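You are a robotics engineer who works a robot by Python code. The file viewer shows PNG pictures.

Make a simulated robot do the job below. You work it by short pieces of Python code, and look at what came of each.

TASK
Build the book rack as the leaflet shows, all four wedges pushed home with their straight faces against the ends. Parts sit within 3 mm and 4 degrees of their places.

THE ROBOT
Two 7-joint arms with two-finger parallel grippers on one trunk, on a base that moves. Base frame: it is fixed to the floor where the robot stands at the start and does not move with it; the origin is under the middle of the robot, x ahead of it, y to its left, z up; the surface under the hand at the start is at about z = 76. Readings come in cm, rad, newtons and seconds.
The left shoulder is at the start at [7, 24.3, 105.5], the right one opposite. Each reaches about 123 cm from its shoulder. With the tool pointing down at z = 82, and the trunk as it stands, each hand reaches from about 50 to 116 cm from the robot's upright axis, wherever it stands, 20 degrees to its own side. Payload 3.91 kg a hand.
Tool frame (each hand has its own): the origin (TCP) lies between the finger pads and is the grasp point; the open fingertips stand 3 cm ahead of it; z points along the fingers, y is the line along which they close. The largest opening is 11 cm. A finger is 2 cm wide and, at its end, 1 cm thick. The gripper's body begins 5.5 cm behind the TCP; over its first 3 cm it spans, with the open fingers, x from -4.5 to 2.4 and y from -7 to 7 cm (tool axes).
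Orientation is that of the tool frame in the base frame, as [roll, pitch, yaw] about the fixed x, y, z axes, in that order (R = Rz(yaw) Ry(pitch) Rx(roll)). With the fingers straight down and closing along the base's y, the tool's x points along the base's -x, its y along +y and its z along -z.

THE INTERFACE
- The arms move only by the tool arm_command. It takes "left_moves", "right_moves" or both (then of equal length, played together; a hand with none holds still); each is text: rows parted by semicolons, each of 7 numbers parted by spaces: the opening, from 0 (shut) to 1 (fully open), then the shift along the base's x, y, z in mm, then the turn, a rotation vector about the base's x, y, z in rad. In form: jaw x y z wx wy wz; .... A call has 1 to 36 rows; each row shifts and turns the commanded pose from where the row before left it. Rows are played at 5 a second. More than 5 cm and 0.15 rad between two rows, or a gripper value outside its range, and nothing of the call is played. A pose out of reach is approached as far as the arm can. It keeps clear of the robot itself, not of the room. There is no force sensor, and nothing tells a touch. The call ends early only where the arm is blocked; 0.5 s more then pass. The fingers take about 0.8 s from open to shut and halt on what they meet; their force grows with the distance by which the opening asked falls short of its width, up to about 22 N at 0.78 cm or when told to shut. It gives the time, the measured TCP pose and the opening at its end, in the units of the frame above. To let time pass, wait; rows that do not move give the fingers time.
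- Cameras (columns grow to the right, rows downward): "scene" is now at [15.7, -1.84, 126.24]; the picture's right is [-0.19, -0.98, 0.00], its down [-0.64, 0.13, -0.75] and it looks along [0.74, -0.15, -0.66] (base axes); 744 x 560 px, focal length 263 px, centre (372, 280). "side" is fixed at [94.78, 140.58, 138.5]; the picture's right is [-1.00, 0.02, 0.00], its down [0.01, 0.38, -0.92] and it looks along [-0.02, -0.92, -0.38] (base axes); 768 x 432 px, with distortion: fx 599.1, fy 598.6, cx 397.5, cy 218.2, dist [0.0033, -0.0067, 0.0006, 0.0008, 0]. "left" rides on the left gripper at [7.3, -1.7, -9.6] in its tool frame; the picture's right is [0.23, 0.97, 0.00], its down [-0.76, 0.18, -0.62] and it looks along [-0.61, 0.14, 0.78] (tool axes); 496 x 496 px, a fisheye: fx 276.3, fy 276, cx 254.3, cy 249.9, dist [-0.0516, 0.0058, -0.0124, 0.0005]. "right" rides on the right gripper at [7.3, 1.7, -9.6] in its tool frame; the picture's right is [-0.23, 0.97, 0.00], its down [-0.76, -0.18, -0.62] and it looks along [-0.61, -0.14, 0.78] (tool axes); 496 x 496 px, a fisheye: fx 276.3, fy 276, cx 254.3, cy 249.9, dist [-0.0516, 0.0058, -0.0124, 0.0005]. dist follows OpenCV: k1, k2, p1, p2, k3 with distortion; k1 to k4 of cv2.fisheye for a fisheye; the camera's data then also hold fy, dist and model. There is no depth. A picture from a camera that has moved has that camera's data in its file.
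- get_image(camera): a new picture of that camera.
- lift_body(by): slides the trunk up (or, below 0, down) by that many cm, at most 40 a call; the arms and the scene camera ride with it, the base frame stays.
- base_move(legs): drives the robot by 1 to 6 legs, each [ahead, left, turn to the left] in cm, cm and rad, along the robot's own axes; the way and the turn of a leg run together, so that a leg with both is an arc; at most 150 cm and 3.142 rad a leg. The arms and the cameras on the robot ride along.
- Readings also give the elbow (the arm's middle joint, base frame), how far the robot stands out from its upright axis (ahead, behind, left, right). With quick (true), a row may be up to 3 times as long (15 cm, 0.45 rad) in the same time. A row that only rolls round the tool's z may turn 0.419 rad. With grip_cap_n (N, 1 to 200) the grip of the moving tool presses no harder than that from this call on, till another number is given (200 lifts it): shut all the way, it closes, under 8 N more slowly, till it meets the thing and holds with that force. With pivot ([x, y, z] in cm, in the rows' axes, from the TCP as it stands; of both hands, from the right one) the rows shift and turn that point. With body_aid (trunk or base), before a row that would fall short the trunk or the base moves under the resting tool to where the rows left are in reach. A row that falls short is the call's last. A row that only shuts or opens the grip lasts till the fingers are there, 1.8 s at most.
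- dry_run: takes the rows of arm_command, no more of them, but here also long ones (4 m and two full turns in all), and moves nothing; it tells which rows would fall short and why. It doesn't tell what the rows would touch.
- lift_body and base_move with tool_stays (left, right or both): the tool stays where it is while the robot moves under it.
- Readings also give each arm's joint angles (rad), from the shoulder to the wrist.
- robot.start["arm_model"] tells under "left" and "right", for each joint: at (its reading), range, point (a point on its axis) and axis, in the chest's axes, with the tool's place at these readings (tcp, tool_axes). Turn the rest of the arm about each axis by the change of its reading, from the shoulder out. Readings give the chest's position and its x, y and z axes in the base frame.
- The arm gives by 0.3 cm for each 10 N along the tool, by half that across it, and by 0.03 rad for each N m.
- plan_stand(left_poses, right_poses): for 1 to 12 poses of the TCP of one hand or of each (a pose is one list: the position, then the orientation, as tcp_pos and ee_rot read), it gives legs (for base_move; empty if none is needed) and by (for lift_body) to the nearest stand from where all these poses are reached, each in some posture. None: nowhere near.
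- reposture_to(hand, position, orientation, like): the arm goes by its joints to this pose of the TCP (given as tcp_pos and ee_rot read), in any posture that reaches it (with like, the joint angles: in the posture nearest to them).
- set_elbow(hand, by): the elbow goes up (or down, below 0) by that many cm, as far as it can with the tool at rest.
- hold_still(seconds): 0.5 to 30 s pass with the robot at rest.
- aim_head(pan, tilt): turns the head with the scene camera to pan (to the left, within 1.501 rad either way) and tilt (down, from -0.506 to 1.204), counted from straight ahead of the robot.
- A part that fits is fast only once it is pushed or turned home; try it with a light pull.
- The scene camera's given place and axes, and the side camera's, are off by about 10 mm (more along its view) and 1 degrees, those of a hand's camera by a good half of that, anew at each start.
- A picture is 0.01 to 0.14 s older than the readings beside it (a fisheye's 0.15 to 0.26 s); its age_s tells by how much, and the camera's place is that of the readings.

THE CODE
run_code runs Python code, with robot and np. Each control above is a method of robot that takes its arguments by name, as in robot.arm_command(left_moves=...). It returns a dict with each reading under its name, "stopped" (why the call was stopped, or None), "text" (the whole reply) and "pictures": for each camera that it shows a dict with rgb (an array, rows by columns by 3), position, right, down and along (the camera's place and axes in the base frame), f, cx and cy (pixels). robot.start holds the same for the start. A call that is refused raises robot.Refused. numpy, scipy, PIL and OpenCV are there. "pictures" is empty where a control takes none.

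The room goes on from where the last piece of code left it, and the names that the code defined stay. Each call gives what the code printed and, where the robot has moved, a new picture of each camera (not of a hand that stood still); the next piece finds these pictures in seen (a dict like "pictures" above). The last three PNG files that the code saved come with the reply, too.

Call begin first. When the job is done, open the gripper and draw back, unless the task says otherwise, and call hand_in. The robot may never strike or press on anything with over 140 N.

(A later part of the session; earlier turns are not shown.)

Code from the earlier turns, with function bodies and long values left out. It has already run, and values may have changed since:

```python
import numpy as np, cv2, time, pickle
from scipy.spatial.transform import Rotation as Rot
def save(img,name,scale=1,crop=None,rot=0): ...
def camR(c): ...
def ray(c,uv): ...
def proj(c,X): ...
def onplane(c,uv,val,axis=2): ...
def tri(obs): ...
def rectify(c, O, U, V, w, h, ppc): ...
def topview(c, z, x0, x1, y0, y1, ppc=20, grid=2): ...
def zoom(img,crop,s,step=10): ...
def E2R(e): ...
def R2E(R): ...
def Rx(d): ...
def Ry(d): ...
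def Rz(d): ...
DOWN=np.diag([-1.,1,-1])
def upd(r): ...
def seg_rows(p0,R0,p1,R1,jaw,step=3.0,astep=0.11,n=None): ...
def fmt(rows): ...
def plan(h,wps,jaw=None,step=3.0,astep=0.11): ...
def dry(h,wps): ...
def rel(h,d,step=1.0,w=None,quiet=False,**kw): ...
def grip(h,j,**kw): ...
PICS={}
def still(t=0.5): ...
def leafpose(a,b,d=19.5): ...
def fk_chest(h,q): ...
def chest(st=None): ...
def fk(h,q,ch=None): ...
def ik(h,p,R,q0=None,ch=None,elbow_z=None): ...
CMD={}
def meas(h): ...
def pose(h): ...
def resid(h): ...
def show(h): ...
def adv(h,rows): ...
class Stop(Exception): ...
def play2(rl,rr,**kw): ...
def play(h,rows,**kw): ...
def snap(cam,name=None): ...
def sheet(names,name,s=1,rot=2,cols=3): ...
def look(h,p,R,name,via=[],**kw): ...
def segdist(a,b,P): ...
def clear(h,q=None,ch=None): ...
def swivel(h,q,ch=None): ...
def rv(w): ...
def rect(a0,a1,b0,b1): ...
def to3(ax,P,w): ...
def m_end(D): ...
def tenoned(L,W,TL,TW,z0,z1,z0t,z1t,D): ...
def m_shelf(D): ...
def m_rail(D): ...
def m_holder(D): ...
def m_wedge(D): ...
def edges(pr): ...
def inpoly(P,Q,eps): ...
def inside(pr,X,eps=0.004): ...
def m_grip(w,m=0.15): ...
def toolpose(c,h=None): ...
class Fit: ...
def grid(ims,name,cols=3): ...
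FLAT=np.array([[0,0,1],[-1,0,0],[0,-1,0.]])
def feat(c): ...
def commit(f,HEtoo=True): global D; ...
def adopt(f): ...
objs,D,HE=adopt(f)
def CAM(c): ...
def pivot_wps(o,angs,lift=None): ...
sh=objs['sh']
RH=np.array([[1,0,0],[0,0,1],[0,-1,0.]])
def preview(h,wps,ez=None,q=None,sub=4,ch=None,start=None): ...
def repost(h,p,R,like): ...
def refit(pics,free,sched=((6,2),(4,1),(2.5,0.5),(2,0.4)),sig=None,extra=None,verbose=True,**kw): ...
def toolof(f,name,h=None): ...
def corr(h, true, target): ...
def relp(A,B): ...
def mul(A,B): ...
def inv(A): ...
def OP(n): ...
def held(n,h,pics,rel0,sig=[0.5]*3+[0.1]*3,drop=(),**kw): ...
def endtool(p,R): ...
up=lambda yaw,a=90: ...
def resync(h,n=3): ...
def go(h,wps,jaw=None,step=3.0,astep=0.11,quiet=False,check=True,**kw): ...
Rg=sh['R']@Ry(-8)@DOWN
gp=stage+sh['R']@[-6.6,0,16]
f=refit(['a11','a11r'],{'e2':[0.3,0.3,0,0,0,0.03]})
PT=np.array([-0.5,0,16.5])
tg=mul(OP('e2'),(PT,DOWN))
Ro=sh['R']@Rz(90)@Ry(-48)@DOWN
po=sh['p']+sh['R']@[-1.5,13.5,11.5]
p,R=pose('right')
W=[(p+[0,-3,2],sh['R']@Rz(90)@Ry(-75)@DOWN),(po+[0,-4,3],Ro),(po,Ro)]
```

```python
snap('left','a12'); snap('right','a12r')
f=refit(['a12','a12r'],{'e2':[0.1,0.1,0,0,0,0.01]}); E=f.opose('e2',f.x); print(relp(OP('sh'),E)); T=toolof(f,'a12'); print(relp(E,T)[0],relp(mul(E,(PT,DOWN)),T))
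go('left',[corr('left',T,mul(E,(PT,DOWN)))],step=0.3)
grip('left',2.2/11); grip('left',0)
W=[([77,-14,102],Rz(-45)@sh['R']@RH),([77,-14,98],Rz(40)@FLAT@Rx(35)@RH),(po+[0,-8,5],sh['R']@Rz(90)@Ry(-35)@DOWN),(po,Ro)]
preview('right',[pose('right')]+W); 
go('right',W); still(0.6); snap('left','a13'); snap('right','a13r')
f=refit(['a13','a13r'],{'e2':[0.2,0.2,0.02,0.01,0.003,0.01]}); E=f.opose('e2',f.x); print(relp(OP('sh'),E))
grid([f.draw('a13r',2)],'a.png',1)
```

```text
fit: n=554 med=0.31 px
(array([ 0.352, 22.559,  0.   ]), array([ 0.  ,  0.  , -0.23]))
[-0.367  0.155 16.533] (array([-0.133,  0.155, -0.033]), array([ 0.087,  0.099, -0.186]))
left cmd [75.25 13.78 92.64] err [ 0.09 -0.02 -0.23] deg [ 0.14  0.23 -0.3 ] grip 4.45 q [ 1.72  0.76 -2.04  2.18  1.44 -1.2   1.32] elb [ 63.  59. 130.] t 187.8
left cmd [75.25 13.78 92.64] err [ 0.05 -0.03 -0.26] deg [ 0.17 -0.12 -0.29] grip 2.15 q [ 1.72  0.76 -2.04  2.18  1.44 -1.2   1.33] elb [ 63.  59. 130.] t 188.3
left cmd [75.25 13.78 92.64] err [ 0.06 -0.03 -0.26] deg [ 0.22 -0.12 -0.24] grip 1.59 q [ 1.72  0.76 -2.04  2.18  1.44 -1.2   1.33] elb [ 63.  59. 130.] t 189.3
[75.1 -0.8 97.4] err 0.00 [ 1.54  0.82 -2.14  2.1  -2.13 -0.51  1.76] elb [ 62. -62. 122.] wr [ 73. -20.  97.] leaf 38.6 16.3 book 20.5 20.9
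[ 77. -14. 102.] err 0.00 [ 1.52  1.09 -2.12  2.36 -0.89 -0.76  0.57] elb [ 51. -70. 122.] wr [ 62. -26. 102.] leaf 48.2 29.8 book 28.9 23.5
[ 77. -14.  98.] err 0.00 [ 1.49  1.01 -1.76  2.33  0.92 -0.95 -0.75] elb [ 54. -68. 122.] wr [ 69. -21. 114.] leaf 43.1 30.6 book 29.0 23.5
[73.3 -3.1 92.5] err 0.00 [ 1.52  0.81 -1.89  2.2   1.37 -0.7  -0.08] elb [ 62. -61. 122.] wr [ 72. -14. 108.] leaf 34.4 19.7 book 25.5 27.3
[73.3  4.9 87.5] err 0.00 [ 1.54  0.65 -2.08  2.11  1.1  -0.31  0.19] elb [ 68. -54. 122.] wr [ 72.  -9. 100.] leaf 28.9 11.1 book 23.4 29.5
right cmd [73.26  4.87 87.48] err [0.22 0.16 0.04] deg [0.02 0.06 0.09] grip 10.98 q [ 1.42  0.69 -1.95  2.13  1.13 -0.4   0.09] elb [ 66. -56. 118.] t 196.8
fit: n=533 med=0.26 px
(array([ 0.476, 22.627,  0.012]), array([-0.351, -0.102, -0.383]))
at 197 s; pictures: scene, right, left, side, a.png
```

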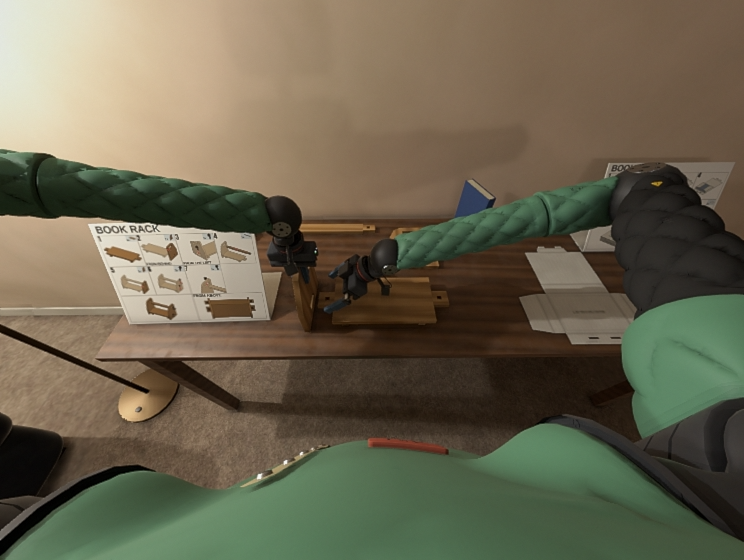

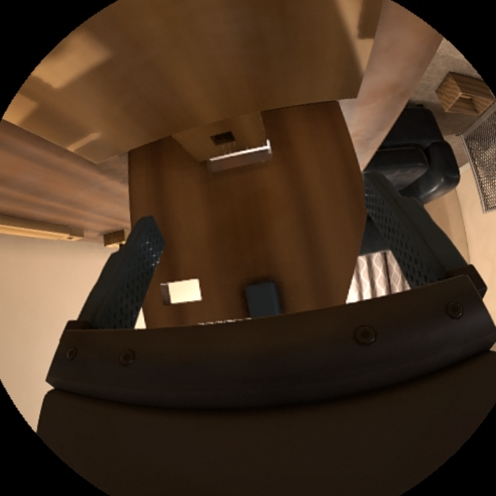

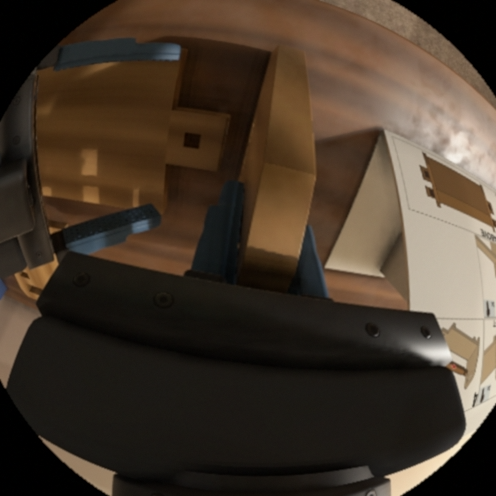

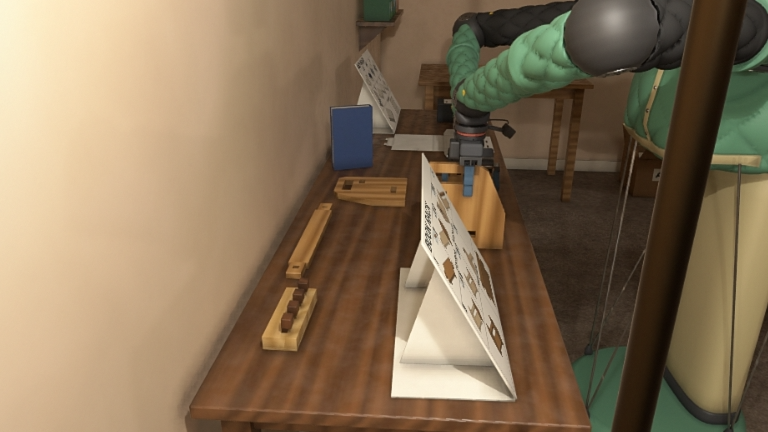

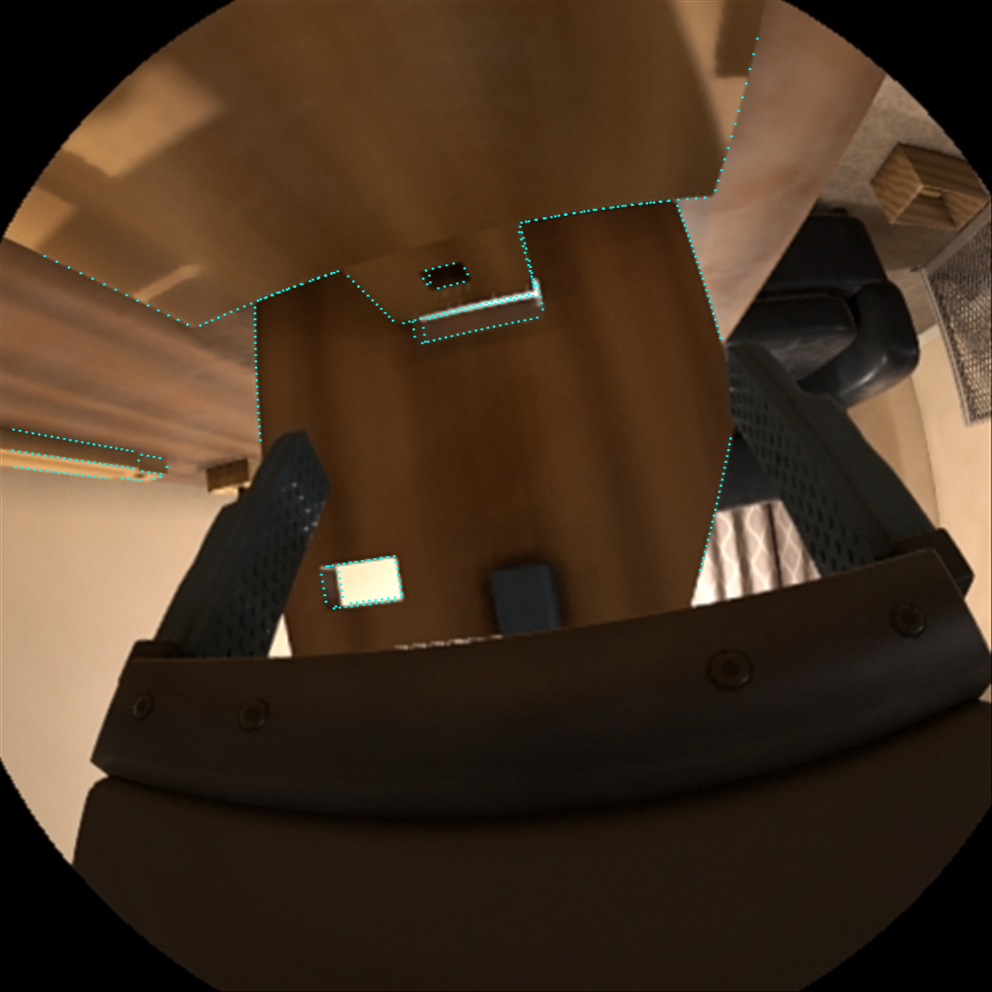

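```python
cnt=[0]
def nm(p):
    cnt[0]+=1; return '%s%d'%(p,cnt[0])
def setobj(f,ns):
    for n in ns: objs[n]['p'],objs[n]['R']=f.opose(n,f.x)
def shiftobj(n,d): objs[n]['p']=objs[n]['p']+np.array(d,float)
def measL(shfree=False):
    still(0.6); a,b=nm('L'),nm('R'); snap('left',a); snap('right',b)
    fr={'e2':[0.3,0.3,0.03,0.02,0.004,0.02]}
    if shfree: fr['sh']=[0.2,0.2,0,0,0,0.01]
    f=refit([a,b],fr,verbose=False); setobj(f,fr)
    S=OP('sh'); m=mul(inv(S),mul(OP('e2'),(np.array([-0.5,-0.8,3.6]),np.eye(3))))
    print('mortise in shelf frame',m[0],np.degrees(Rot.from_matrix(m[1]).as_rotvec()),'shelf',S[0],'%.2f'%np.degrees(R2E(S[1])[2]))
    return f,a,b,m
setobj(f,['e2'])
def slide(h,n,d,R=None,step=0.3,w=None):
    R=objs['sh']['R'] if R is None else R
    dd=R@np.array(d,float); rel(h,dd,step=step,w=w); 
    if n: shiftobj(n,dd)
slide('left','e2',[0,-1.0,0],w=Rz(0.35)); f,a,b,m=measL()
slide('left','e2',[-m[0][0],-0.7,0]); f,a,b,m=measL()
def gam(im,g=0.6): return (255*(im/255.)**g).astype(np.uint8)
grid([gam(f.draw(b,6,(160,100,330,200),2)),gam(np.rot90(zoom(PICS[b]['rgb'],(160,100,330,200),6,0),2))],'a.png',1)
```

```text
left cmd [75.17 12.78 92.64] err [ 0.15 -0.1  -0.28] deg [ 0.18  0.05 -0.13] grip 1.59 q [ 1.71  0.74 -2.03  2.17  1.43 -1.21  1.35] elb [ 64.  59. 130.] t 198.8
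mortise in shelf frame [-0.059 20.717  3.641] [-0.383  0.094 -0.03 ] shelf [73.618 -8.705 75.983] -4.84
left cmd [75.17 12.08 92.64] err [ 0.03  0.14 -0.19] deg [ 0.11 -0.11 -0.13] grip 1.59 q [ 1.71  0.72 -2.04  2.17  1.43 -1.2   1.36] elb [ 64.  58. 130.] t 200.4
mortise in shelf frame [-0.032 20.171  3.668] [-0.381  0.117 -0.05 ] shelf [73.618 -8.705 75.983] -4.84
at 201 s; pictures: scene, left, side, a.png
```

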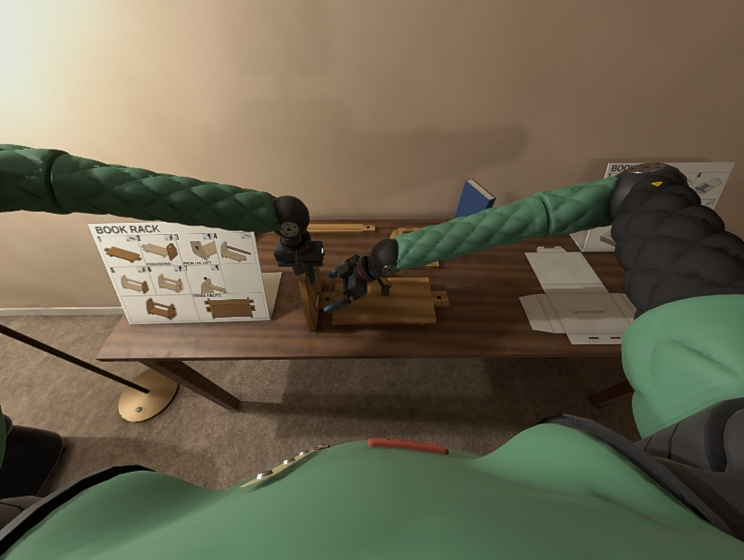

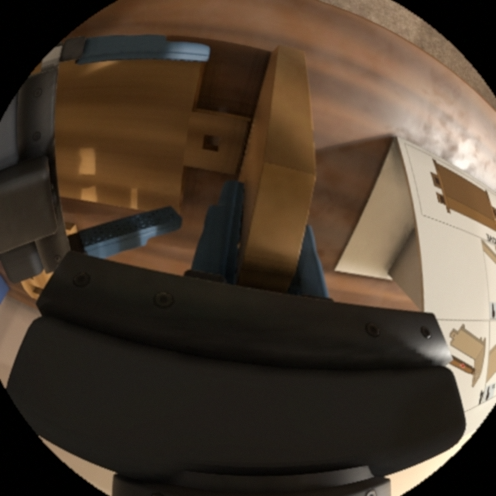

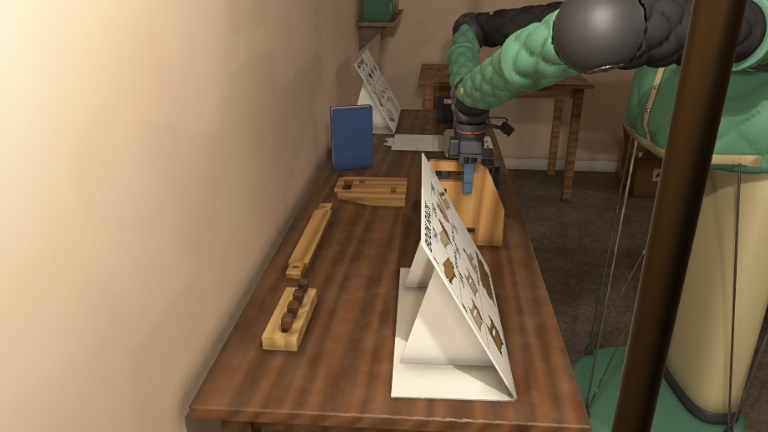

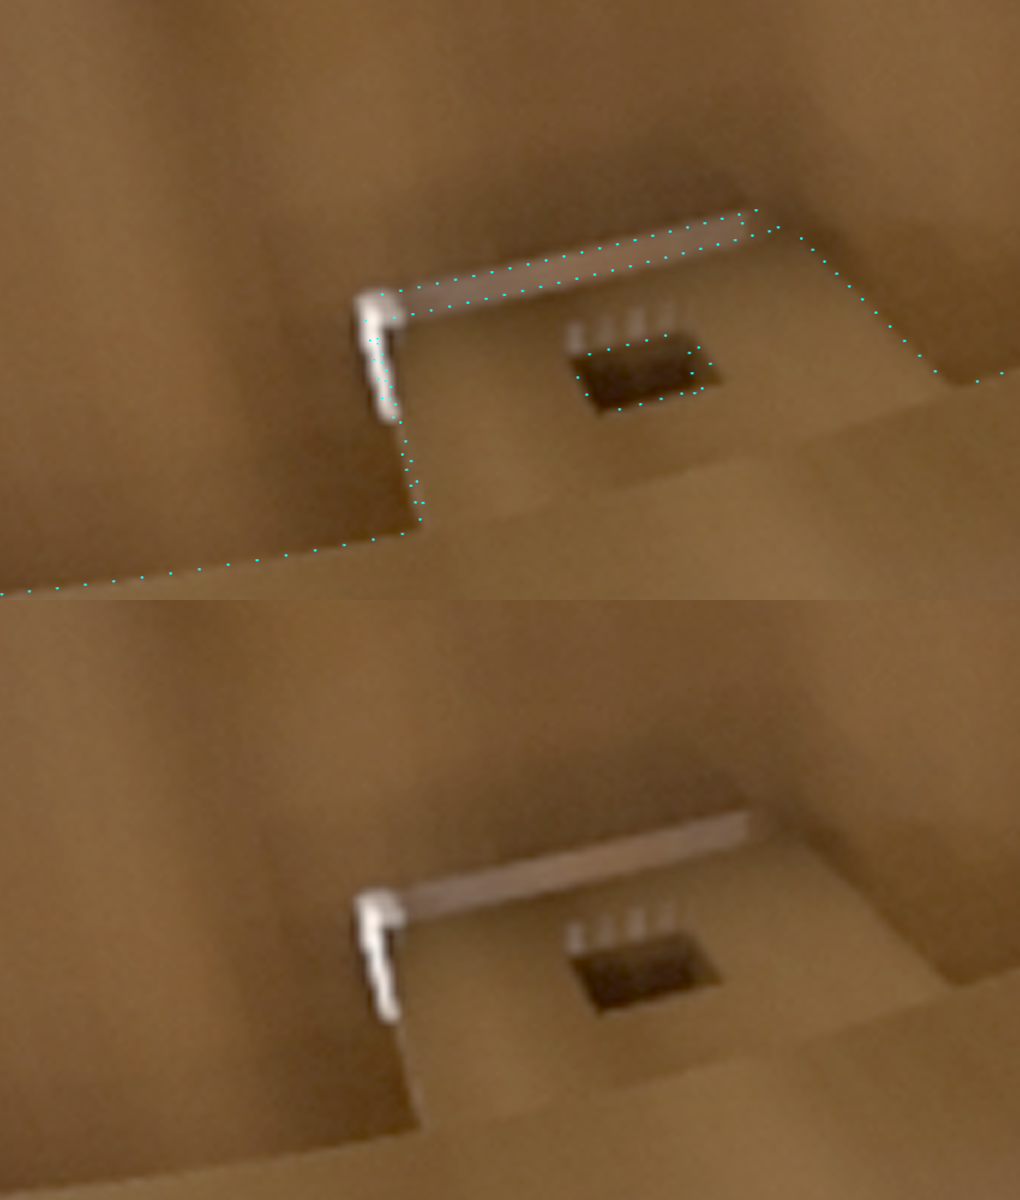

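```python
def measL(shfree=False):
    still(0.6); a,b=nm('L'),nm('R'); snap('left',a); snap('right',b)
    fr={'e2':[0.3,0.3,0.03,0.02,0.003,0.02]}
    objs['e2']['p'][2]=objs['sh']['p'][2]; e=R2E(objs['e2']['R']); objs['e2']['R']=E2R([e[0],0,e[2]])
    if shfree: fr['sh']=[0.2,0.2,0,0,0,0.01]
    f=refit([a,b],fr,verbose=False); setobj(f,fr)
    S=OP('sh'); m=mul(inv(S),mul(OP('e2'),(np.array([-0.5,-0.8,3.6]),np.eye(3))))
    print('mortise in shelf frame',m[0],np.degrees(Rot.from_matrix(m[1]).as_rotvec()),'shelf',S[0],'%.2f'%np.degrees(R2E(S[1])[2]))
    return f,a,b,m
slide('left','e2',[0.03,-0.3,-0.06]); f,a,b,m=measL(); b0=b
slide('left','e2',[-m[0][0]*0.7,-0.55,0],step=0.15); f,a,b,m=measL(False)
def flow(a,b,roi):
    x0,y0,x1,y1=roi; A=cv2.cvtColor(PICS[a]['rgb'],cv2.COLOR_RGB2GRAY).astype(np.float32); B=cv2.cvtColor(PICS[b]['rgb'],cv2.COLOR_RGB2GRAY).astype(np.float32)
    M=np.eye(2,3,dtype=np.float32); M[:,2]=x0,y0
    cc,M=cv2.findTransformECC(A[y0:y1,x0:x1],B,M,cv2.MOTION_TRANSLATION,(3,60,1e-5),None,3); return (M[:,2]-[x0,y0]).round(2),round(cc,3)
print('shelf corner flow',flow(b0,b,(345,75,375,105)),flow(b0,b,(75,140,115,172)))
grid([gam(np.rot90(zoom(PICS[n]['rgb'],(160,100,330,200),6,0),2)) for n in(b0,b)],'a.png',1)
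```

```text
left cmd [75.17 11.78 92.58] err [ 0.12  0.04 -0.26] deg [ 0.12  0.   -0.19] grip 1.59 q [ 1.71  0.72 -2.04  2.17  1.44 -1.2   1.36] elb [ 65.  57. 130.] t 201.5
mortise in shelf frame [ 0.065 19.883  3.626] [-0.308  0.014 -0.032] shelf [73.618 -8.705 75.983] -4.84
left cmd [75.08 11.24 92.58] err [ 0.09  0.14 -0.1 ] deg [ 0.53  0.02 -0.24] grip 1.59 q [ 1.71  0.7  -2.03  2.17  1.44 -1.21  1.37] elb [ 65.  57. 131.] t 203.3
mortise in shelf frame [ 0.086 19.558  3.593] [ 0.088 -0.027  0.121] shelf [73.618 -8.705 75.983] -4.84
shelf corner flow (array([ 1.83, -2.  ]), 0.999) (array([-2.11, -1.09]), 0.986)
at 204 s; pictures: scene, left, side, a.png
```

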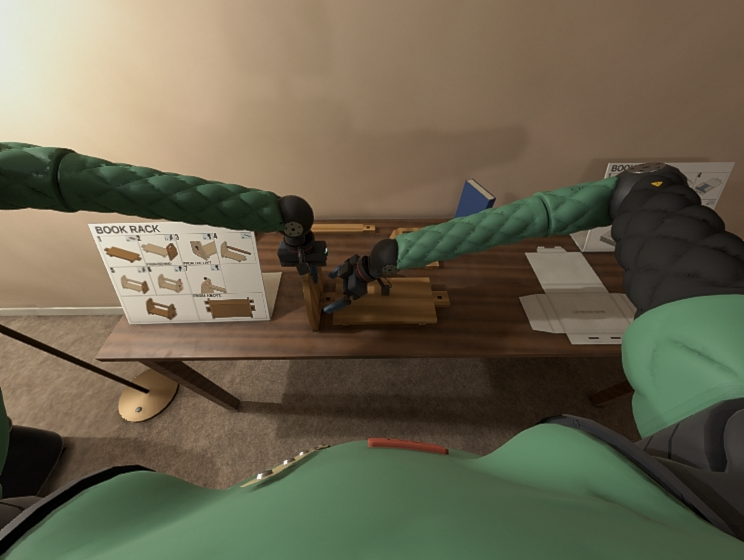

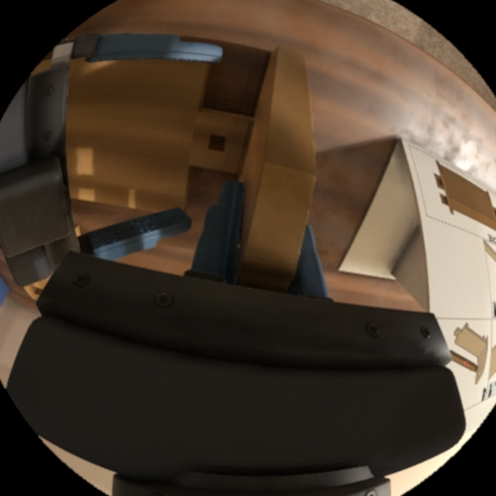

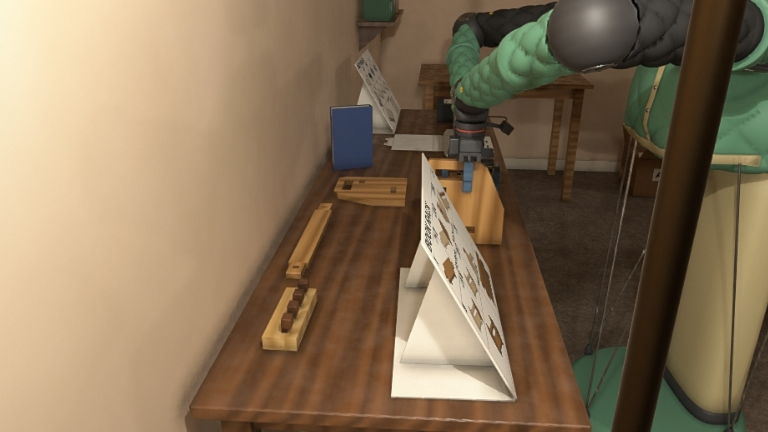

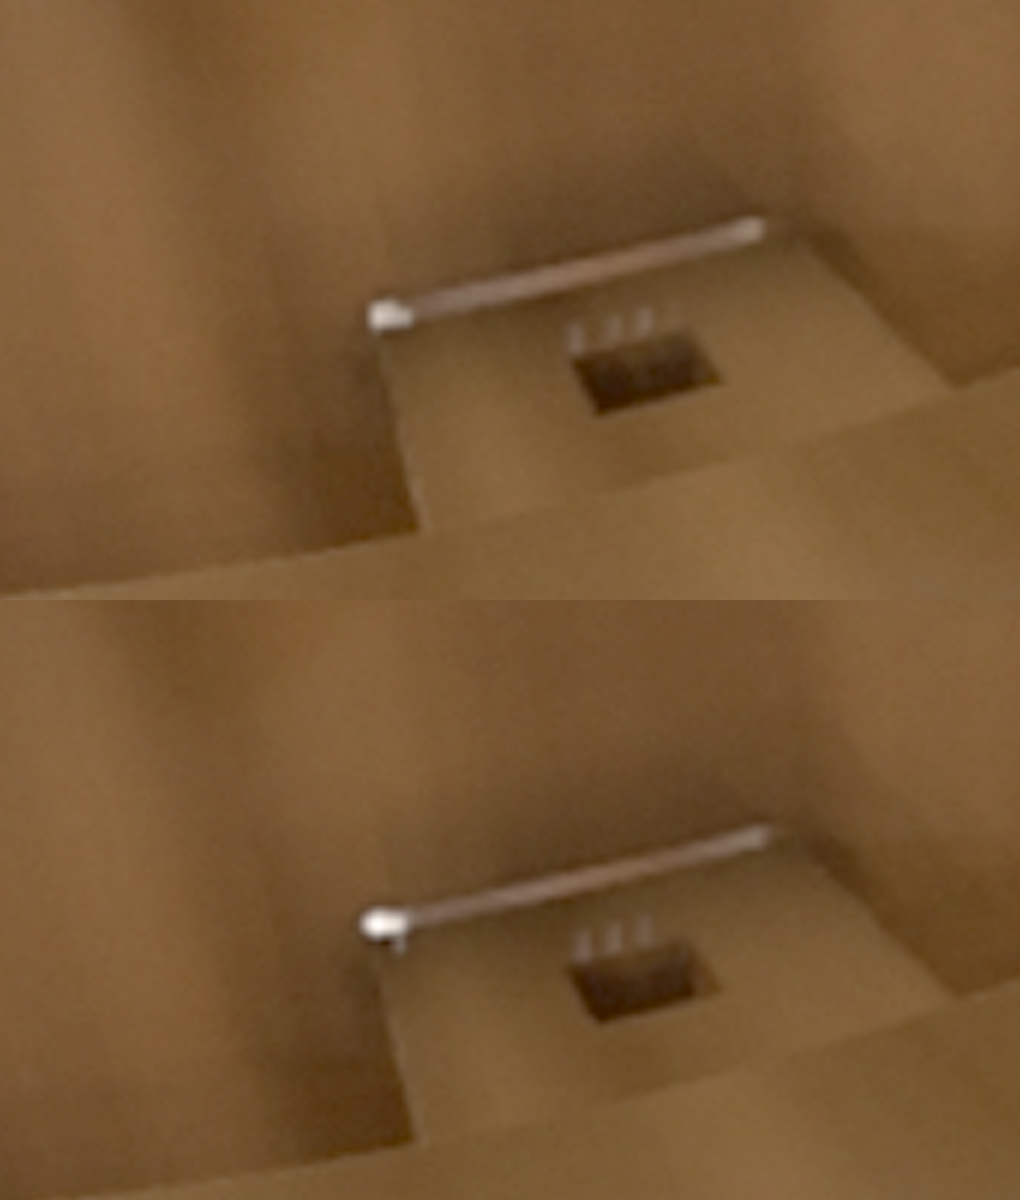

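```python
f,a,b,m=measL(True)
slide('left','e2',[-0.07,0.35,0.02],step=0.15); f,a,b,m=measL(True); b1=b
print('flow',flow(b0,b,(345,75,375,105)),flow(b0,b,(75,140,115,172)),'rail mortise',flow(b0,b,(150,275,205,315)))
grid([gam(f.draw(b,6,(160,100,330,200),2)),gam(np.rot90(zoom(PICS[b]['rgb'],(160,100,330,200),6,0),2))],'a.png',1)
```

```text
mortise in shelf frame [ 0.087 19.703  3.645] [ 0.073 -0.054 -0.157] shelf [73.619 -8.979 75.983] -4.61
left cmd [75.04 11.59 92.6 ] err [ 0.15  0.02 -0.16] deg [ 0.07  0.12 -0.24] grip 1.59 q [ 1.71  0.72 -2.03  2.17  1.44 -1.2   1.37] elb [ 65.  57. 130.] t 205.2
mortise in shelf frame [ 0.09  19.875  3.649] [-0.325 -0.024 -0.14 ] shelf [73.594 -8.987 75.983] -4.66
flow (array([ 1.74, -1.69]), 0.999) (array([-1.31, -0.82]), 0.993) rail mortise (array([-0.34,  0.83]), 0.999)
at 206 s; pictures: scene, side, a.png
```

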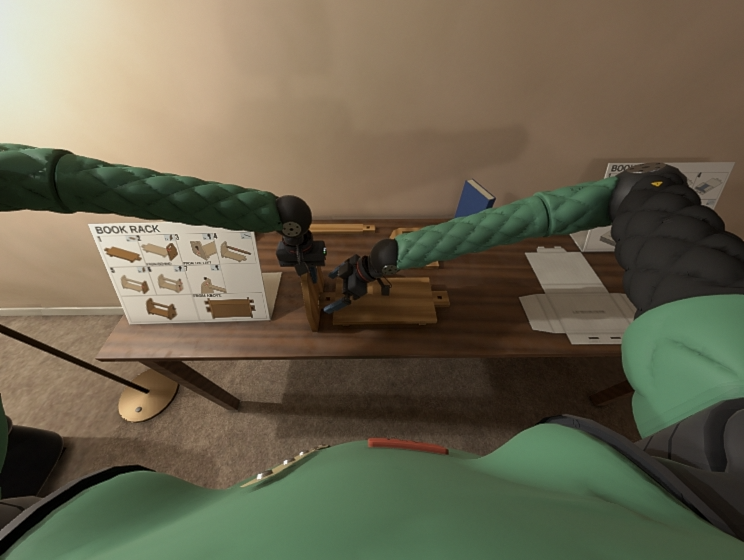

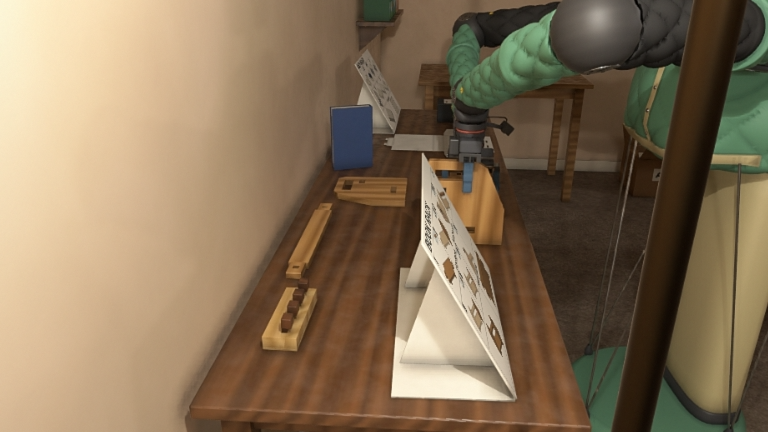

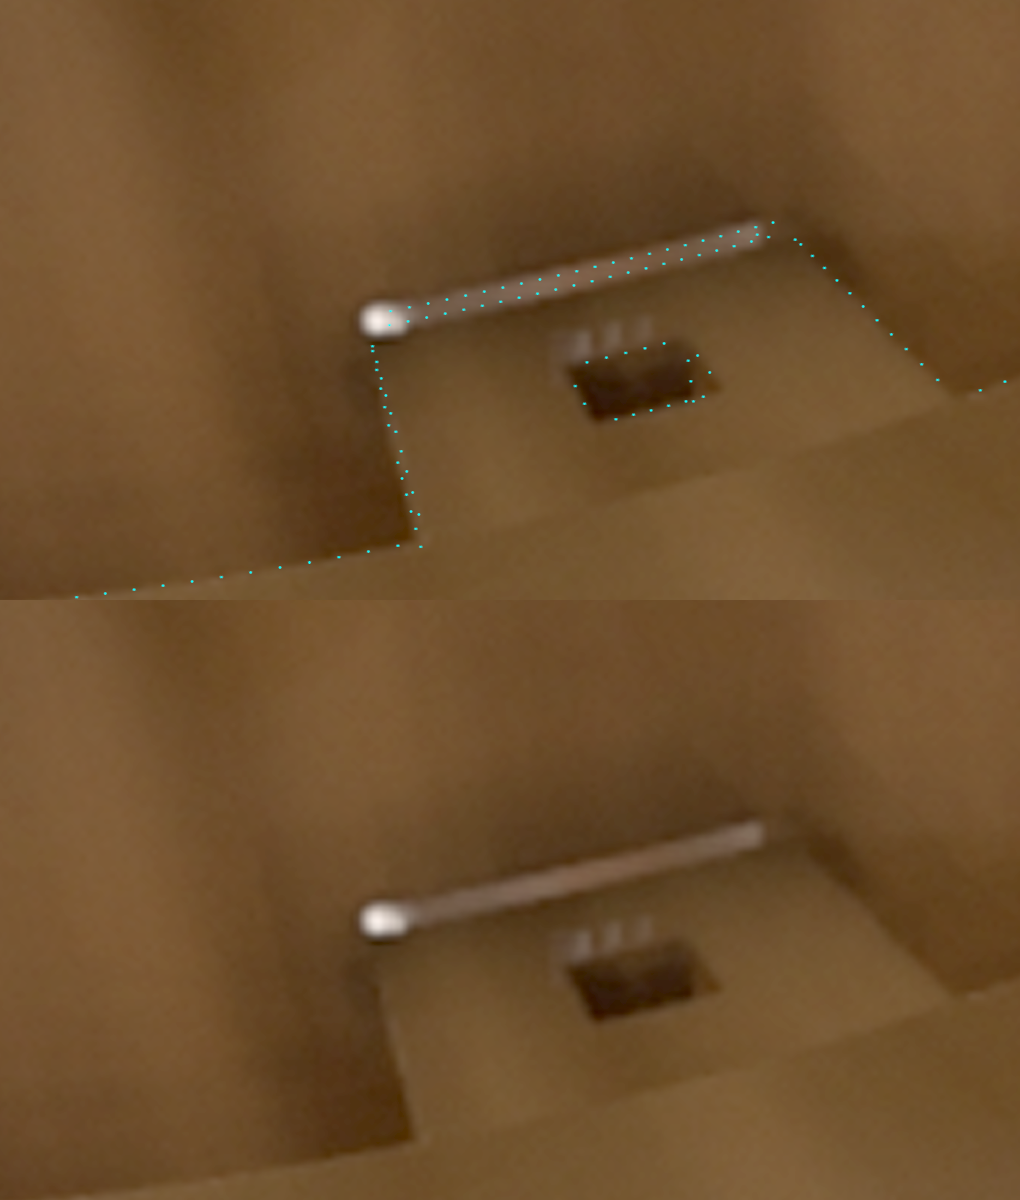

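```python
for i in range(4):
    slide('left',None,[-np.clip(m[0][0],-0.07,0.07),0,0]); f,a,b,m=measL(); print('   rail mortise flow',flow(b1,b,(150,275,205,315)))
    if abs(m[0][0])<0.025: break
grid([gam(f.draw(b,6,(160,100,330,200),2)),gam(np.rot90(zoom(PICS[b]['rgb'],(160,100,330,200),6,0),2))],'a.png',1)
```

```text
left cmd [74.97 11.6  92.6 ] err [ 0.23  0.01 -0.18] deg [ 0.19  0.11 -0.24] grip 1.59 q [ 1.71  0.72 -2.03  2.17  1.44 -1.2   1.37] elb [ 65.  57. 130.] t 206.1
mortise in shelf frame [ 0.086 19.872  3.649] [-0.341 -0.033 -0.163] shelf [73.594 -8.987 75.983] -4.66
   rail mortise flow (array([-0.  , -0.01]), 1.0)
left cmd [74.9 11.6 92.6] err [ 0.19  0.04 -0.31] deg [ 0.19  0.11 -0.24] grip 1.59 q [ 1.71  0.72 -2.03  2.17  1.43 -1.2   1.37] elb [ 65.  57. 130.] t 207.1
mortise in shelf frame [-0.014 19.912  3.62 ] [-0.349  0.014 -0.203] shelf [73.594 -8.987 75.983] -4.66
   rail mortise flow (array([ 1.24, -0.81]), 0.999)
at 208 s; pictures: scene, side, a.png
```

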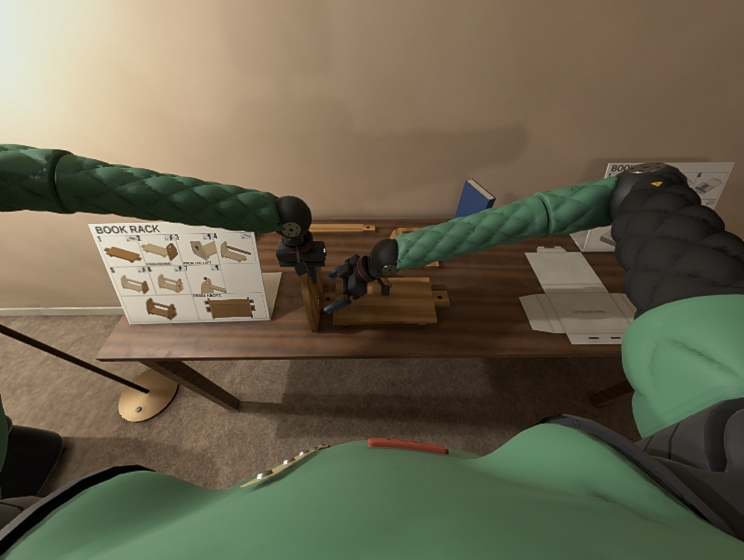

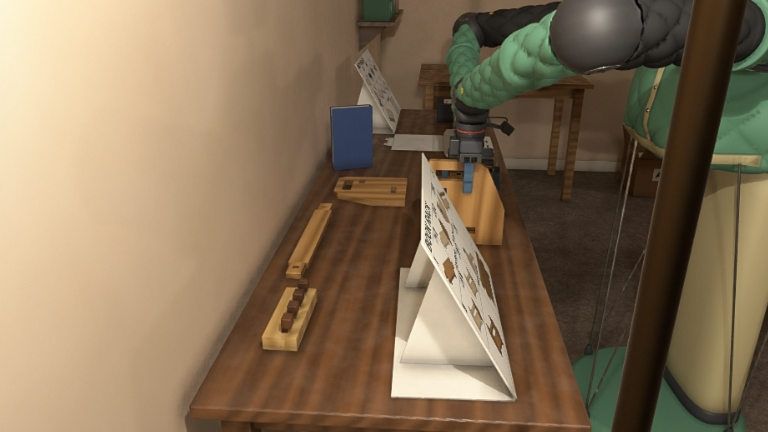

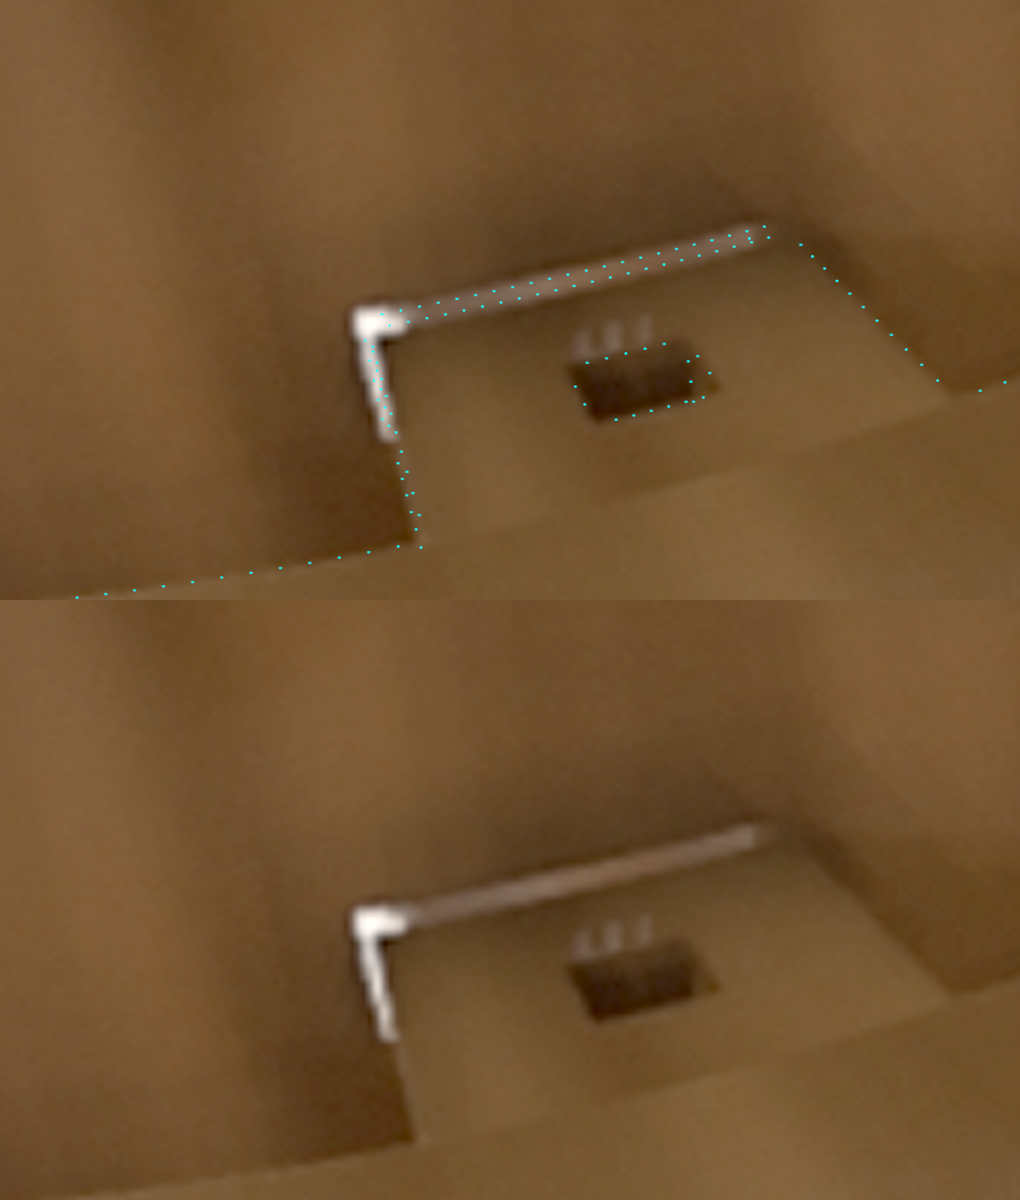

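```python
b1=b
slide('left','e2',[0,-0.55,-0.03],step=0.15); 
f,a,b,m=measL(True)
print('shelf flow',flow(b1,b,(345,75,375,105)),flow(b1,b,(75,140,115,172)),'rail mortise',flow(b1,b,(150,275,205,315)))
grid([gam(f.draw(b,6,(160,100,330,200),2)),gam(np.rot90(zoom(PICS[b]['rgb'],(160,100,330,200),6,0),2))],'a.png',1)
```

```text
left cmd [74.85 11.05 92.57] err [ 0.23 -0.   -0.18] deg [ 0.24  0.05 -0.13] grip 1.59 q [ 1.7   0.7  -2.03  2.17  1.43 -1.2   1.38] elb [ 65.  57. 130.] t 209.1
mortise in shelf frame [-0.042 19.257  3.596] [-0.416  0.038 -0.312] shelf [73.626 -8.968 75.983] -4.60
shelf flow (array([ 1.19, -1.02]), 0.962) (array([-3.91, -1.34]), 0.945) rail mortise (array([-3.41,  0.36]), 0.996)
at 210 s; pictures: scene, left, side, a.png
```

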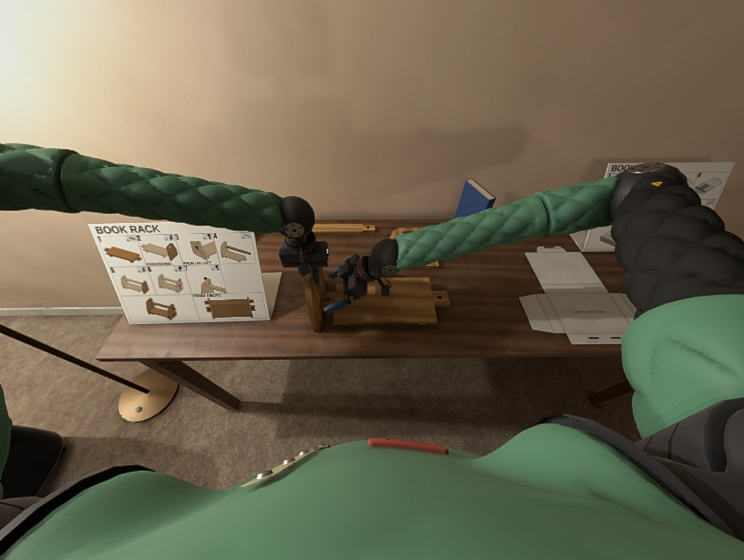

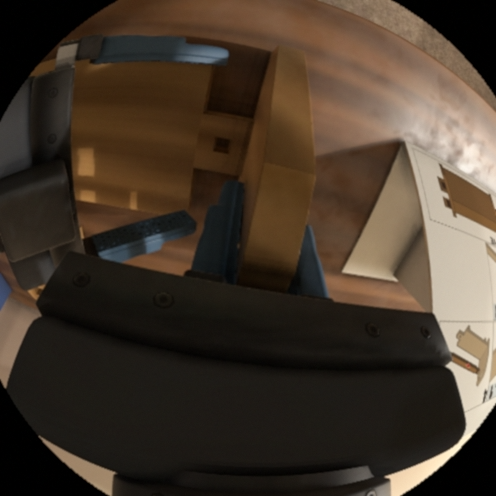

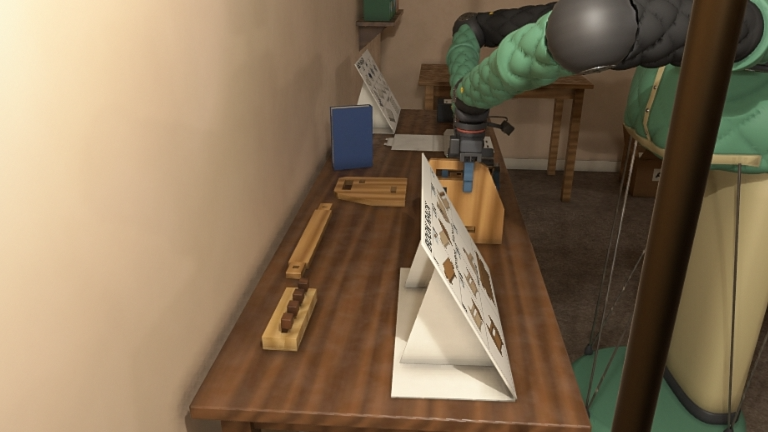

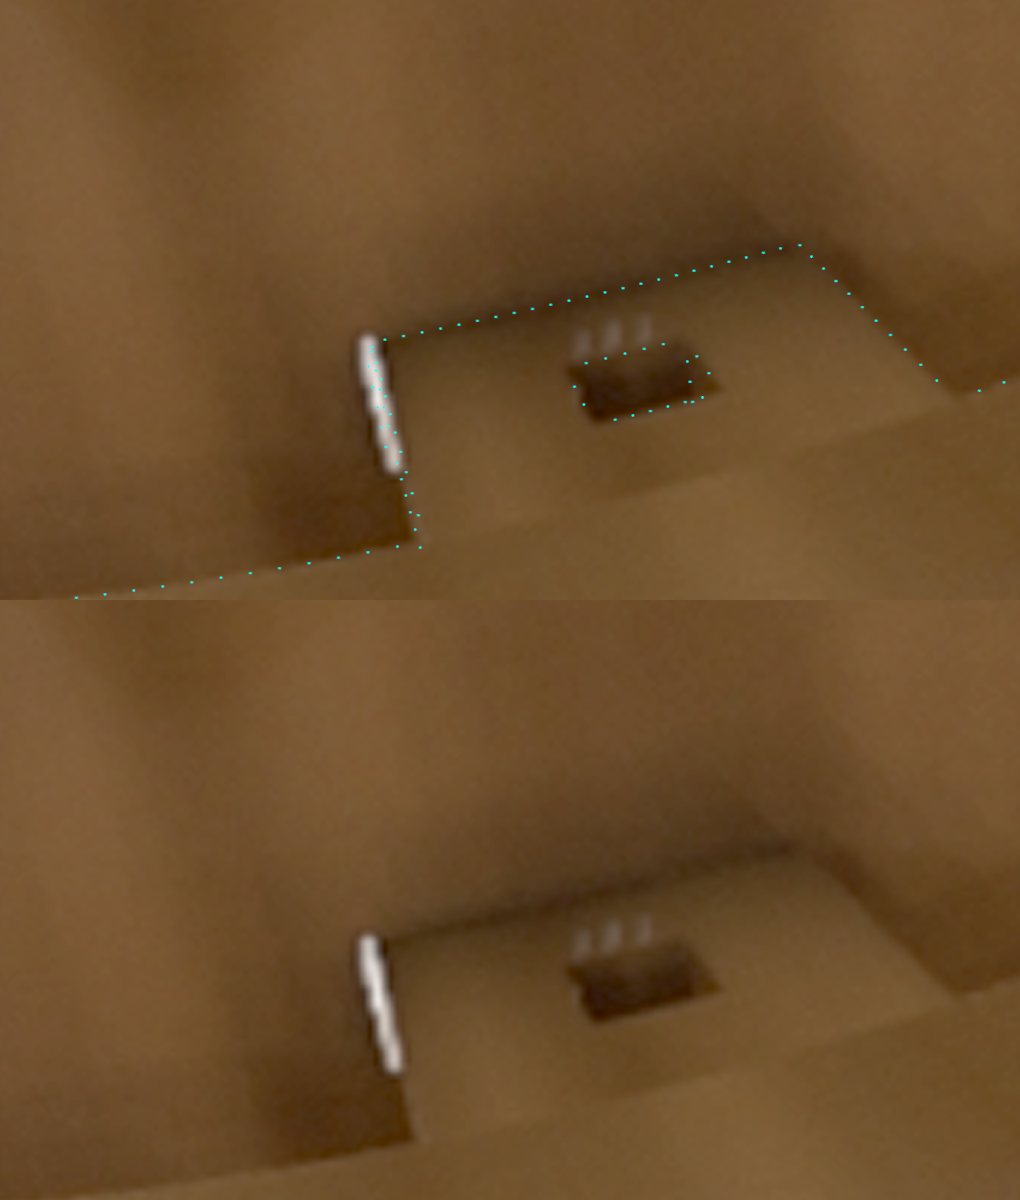

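```python
slide('left','e2',[0.0,-1.2,0],step=0.3); f,a,b,m=measL(True)
rel('right',objs['sh']['R']@[0,-6,1],step=2)
slide('left','e2',[0.0,-1.5,0],step=0.3); f,a,b,m=measL(True)
slide('left','e2',[0.0,-1.2,0],step=0.3); f,a,b,m=measL(True)
grid([gam(f.draw(b,1.5)),gam(f.draw(a,1.5))],'a.png',2)
```

```text
left cmd [74.76  9.86 92.57] err [ 0.08 -0.07 -0.31] deg [ 0.13  0.17 -0.13] grip 1.59 q [ 1.7   0.68 -2.02  2.16  1.43 -1.21  1.4 ] elb [ 66.  56. 130.] t 211.2
mortise in shelf frame [-0.036 17.998  3.602] [-0.366  0.032 -0.371] shelf [73.591 -8.992 75.983] -4.57
right cmd [72.78 -1.11 88.48] err [ 0.11  0.1  -0.01] deg [-0.03  0.22  0.2 ] grip 10.98 q [ 1.52  0.8  -2.03  2.18  1.27 -0.35 -0.06] elb [ 62. -60. 121.] t 213.8
left cmd [74.64  8.36 92.57] err [ 0.25 -0.04 -0.21] deg [ 0.06  0.01 -0.07] grip 1.59 q [ 1.71  0.65 -2.02  2.16  1.45 -1.2   1.42] elb [ 66.  55. 130.] t 216.1
mortise in shelf frame [ 0.033 16.56   3.622] [-0.443 -0.047  0.141] shelf [73.631 -8.991 75.983] -4.65
left cmd [74.54  7.17 92.57] err [ 0.16 -0.14 -0.1 ] deg [ 0.41 -0.02 -0.36] grip 1.59 q [ 1.71  0.63 -2.01  2.16  1.45 -1.21  1.44] elb [ 67.  53. 130.] t 218.2
mortise in shelf frame [ 0.012 15.382  3.635] [-0.236 -0.041 -0.064] shelf [73.612 -9.015 75.983] -4.70
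at 219 s; pictures: scene, right, left, side, a.png
```

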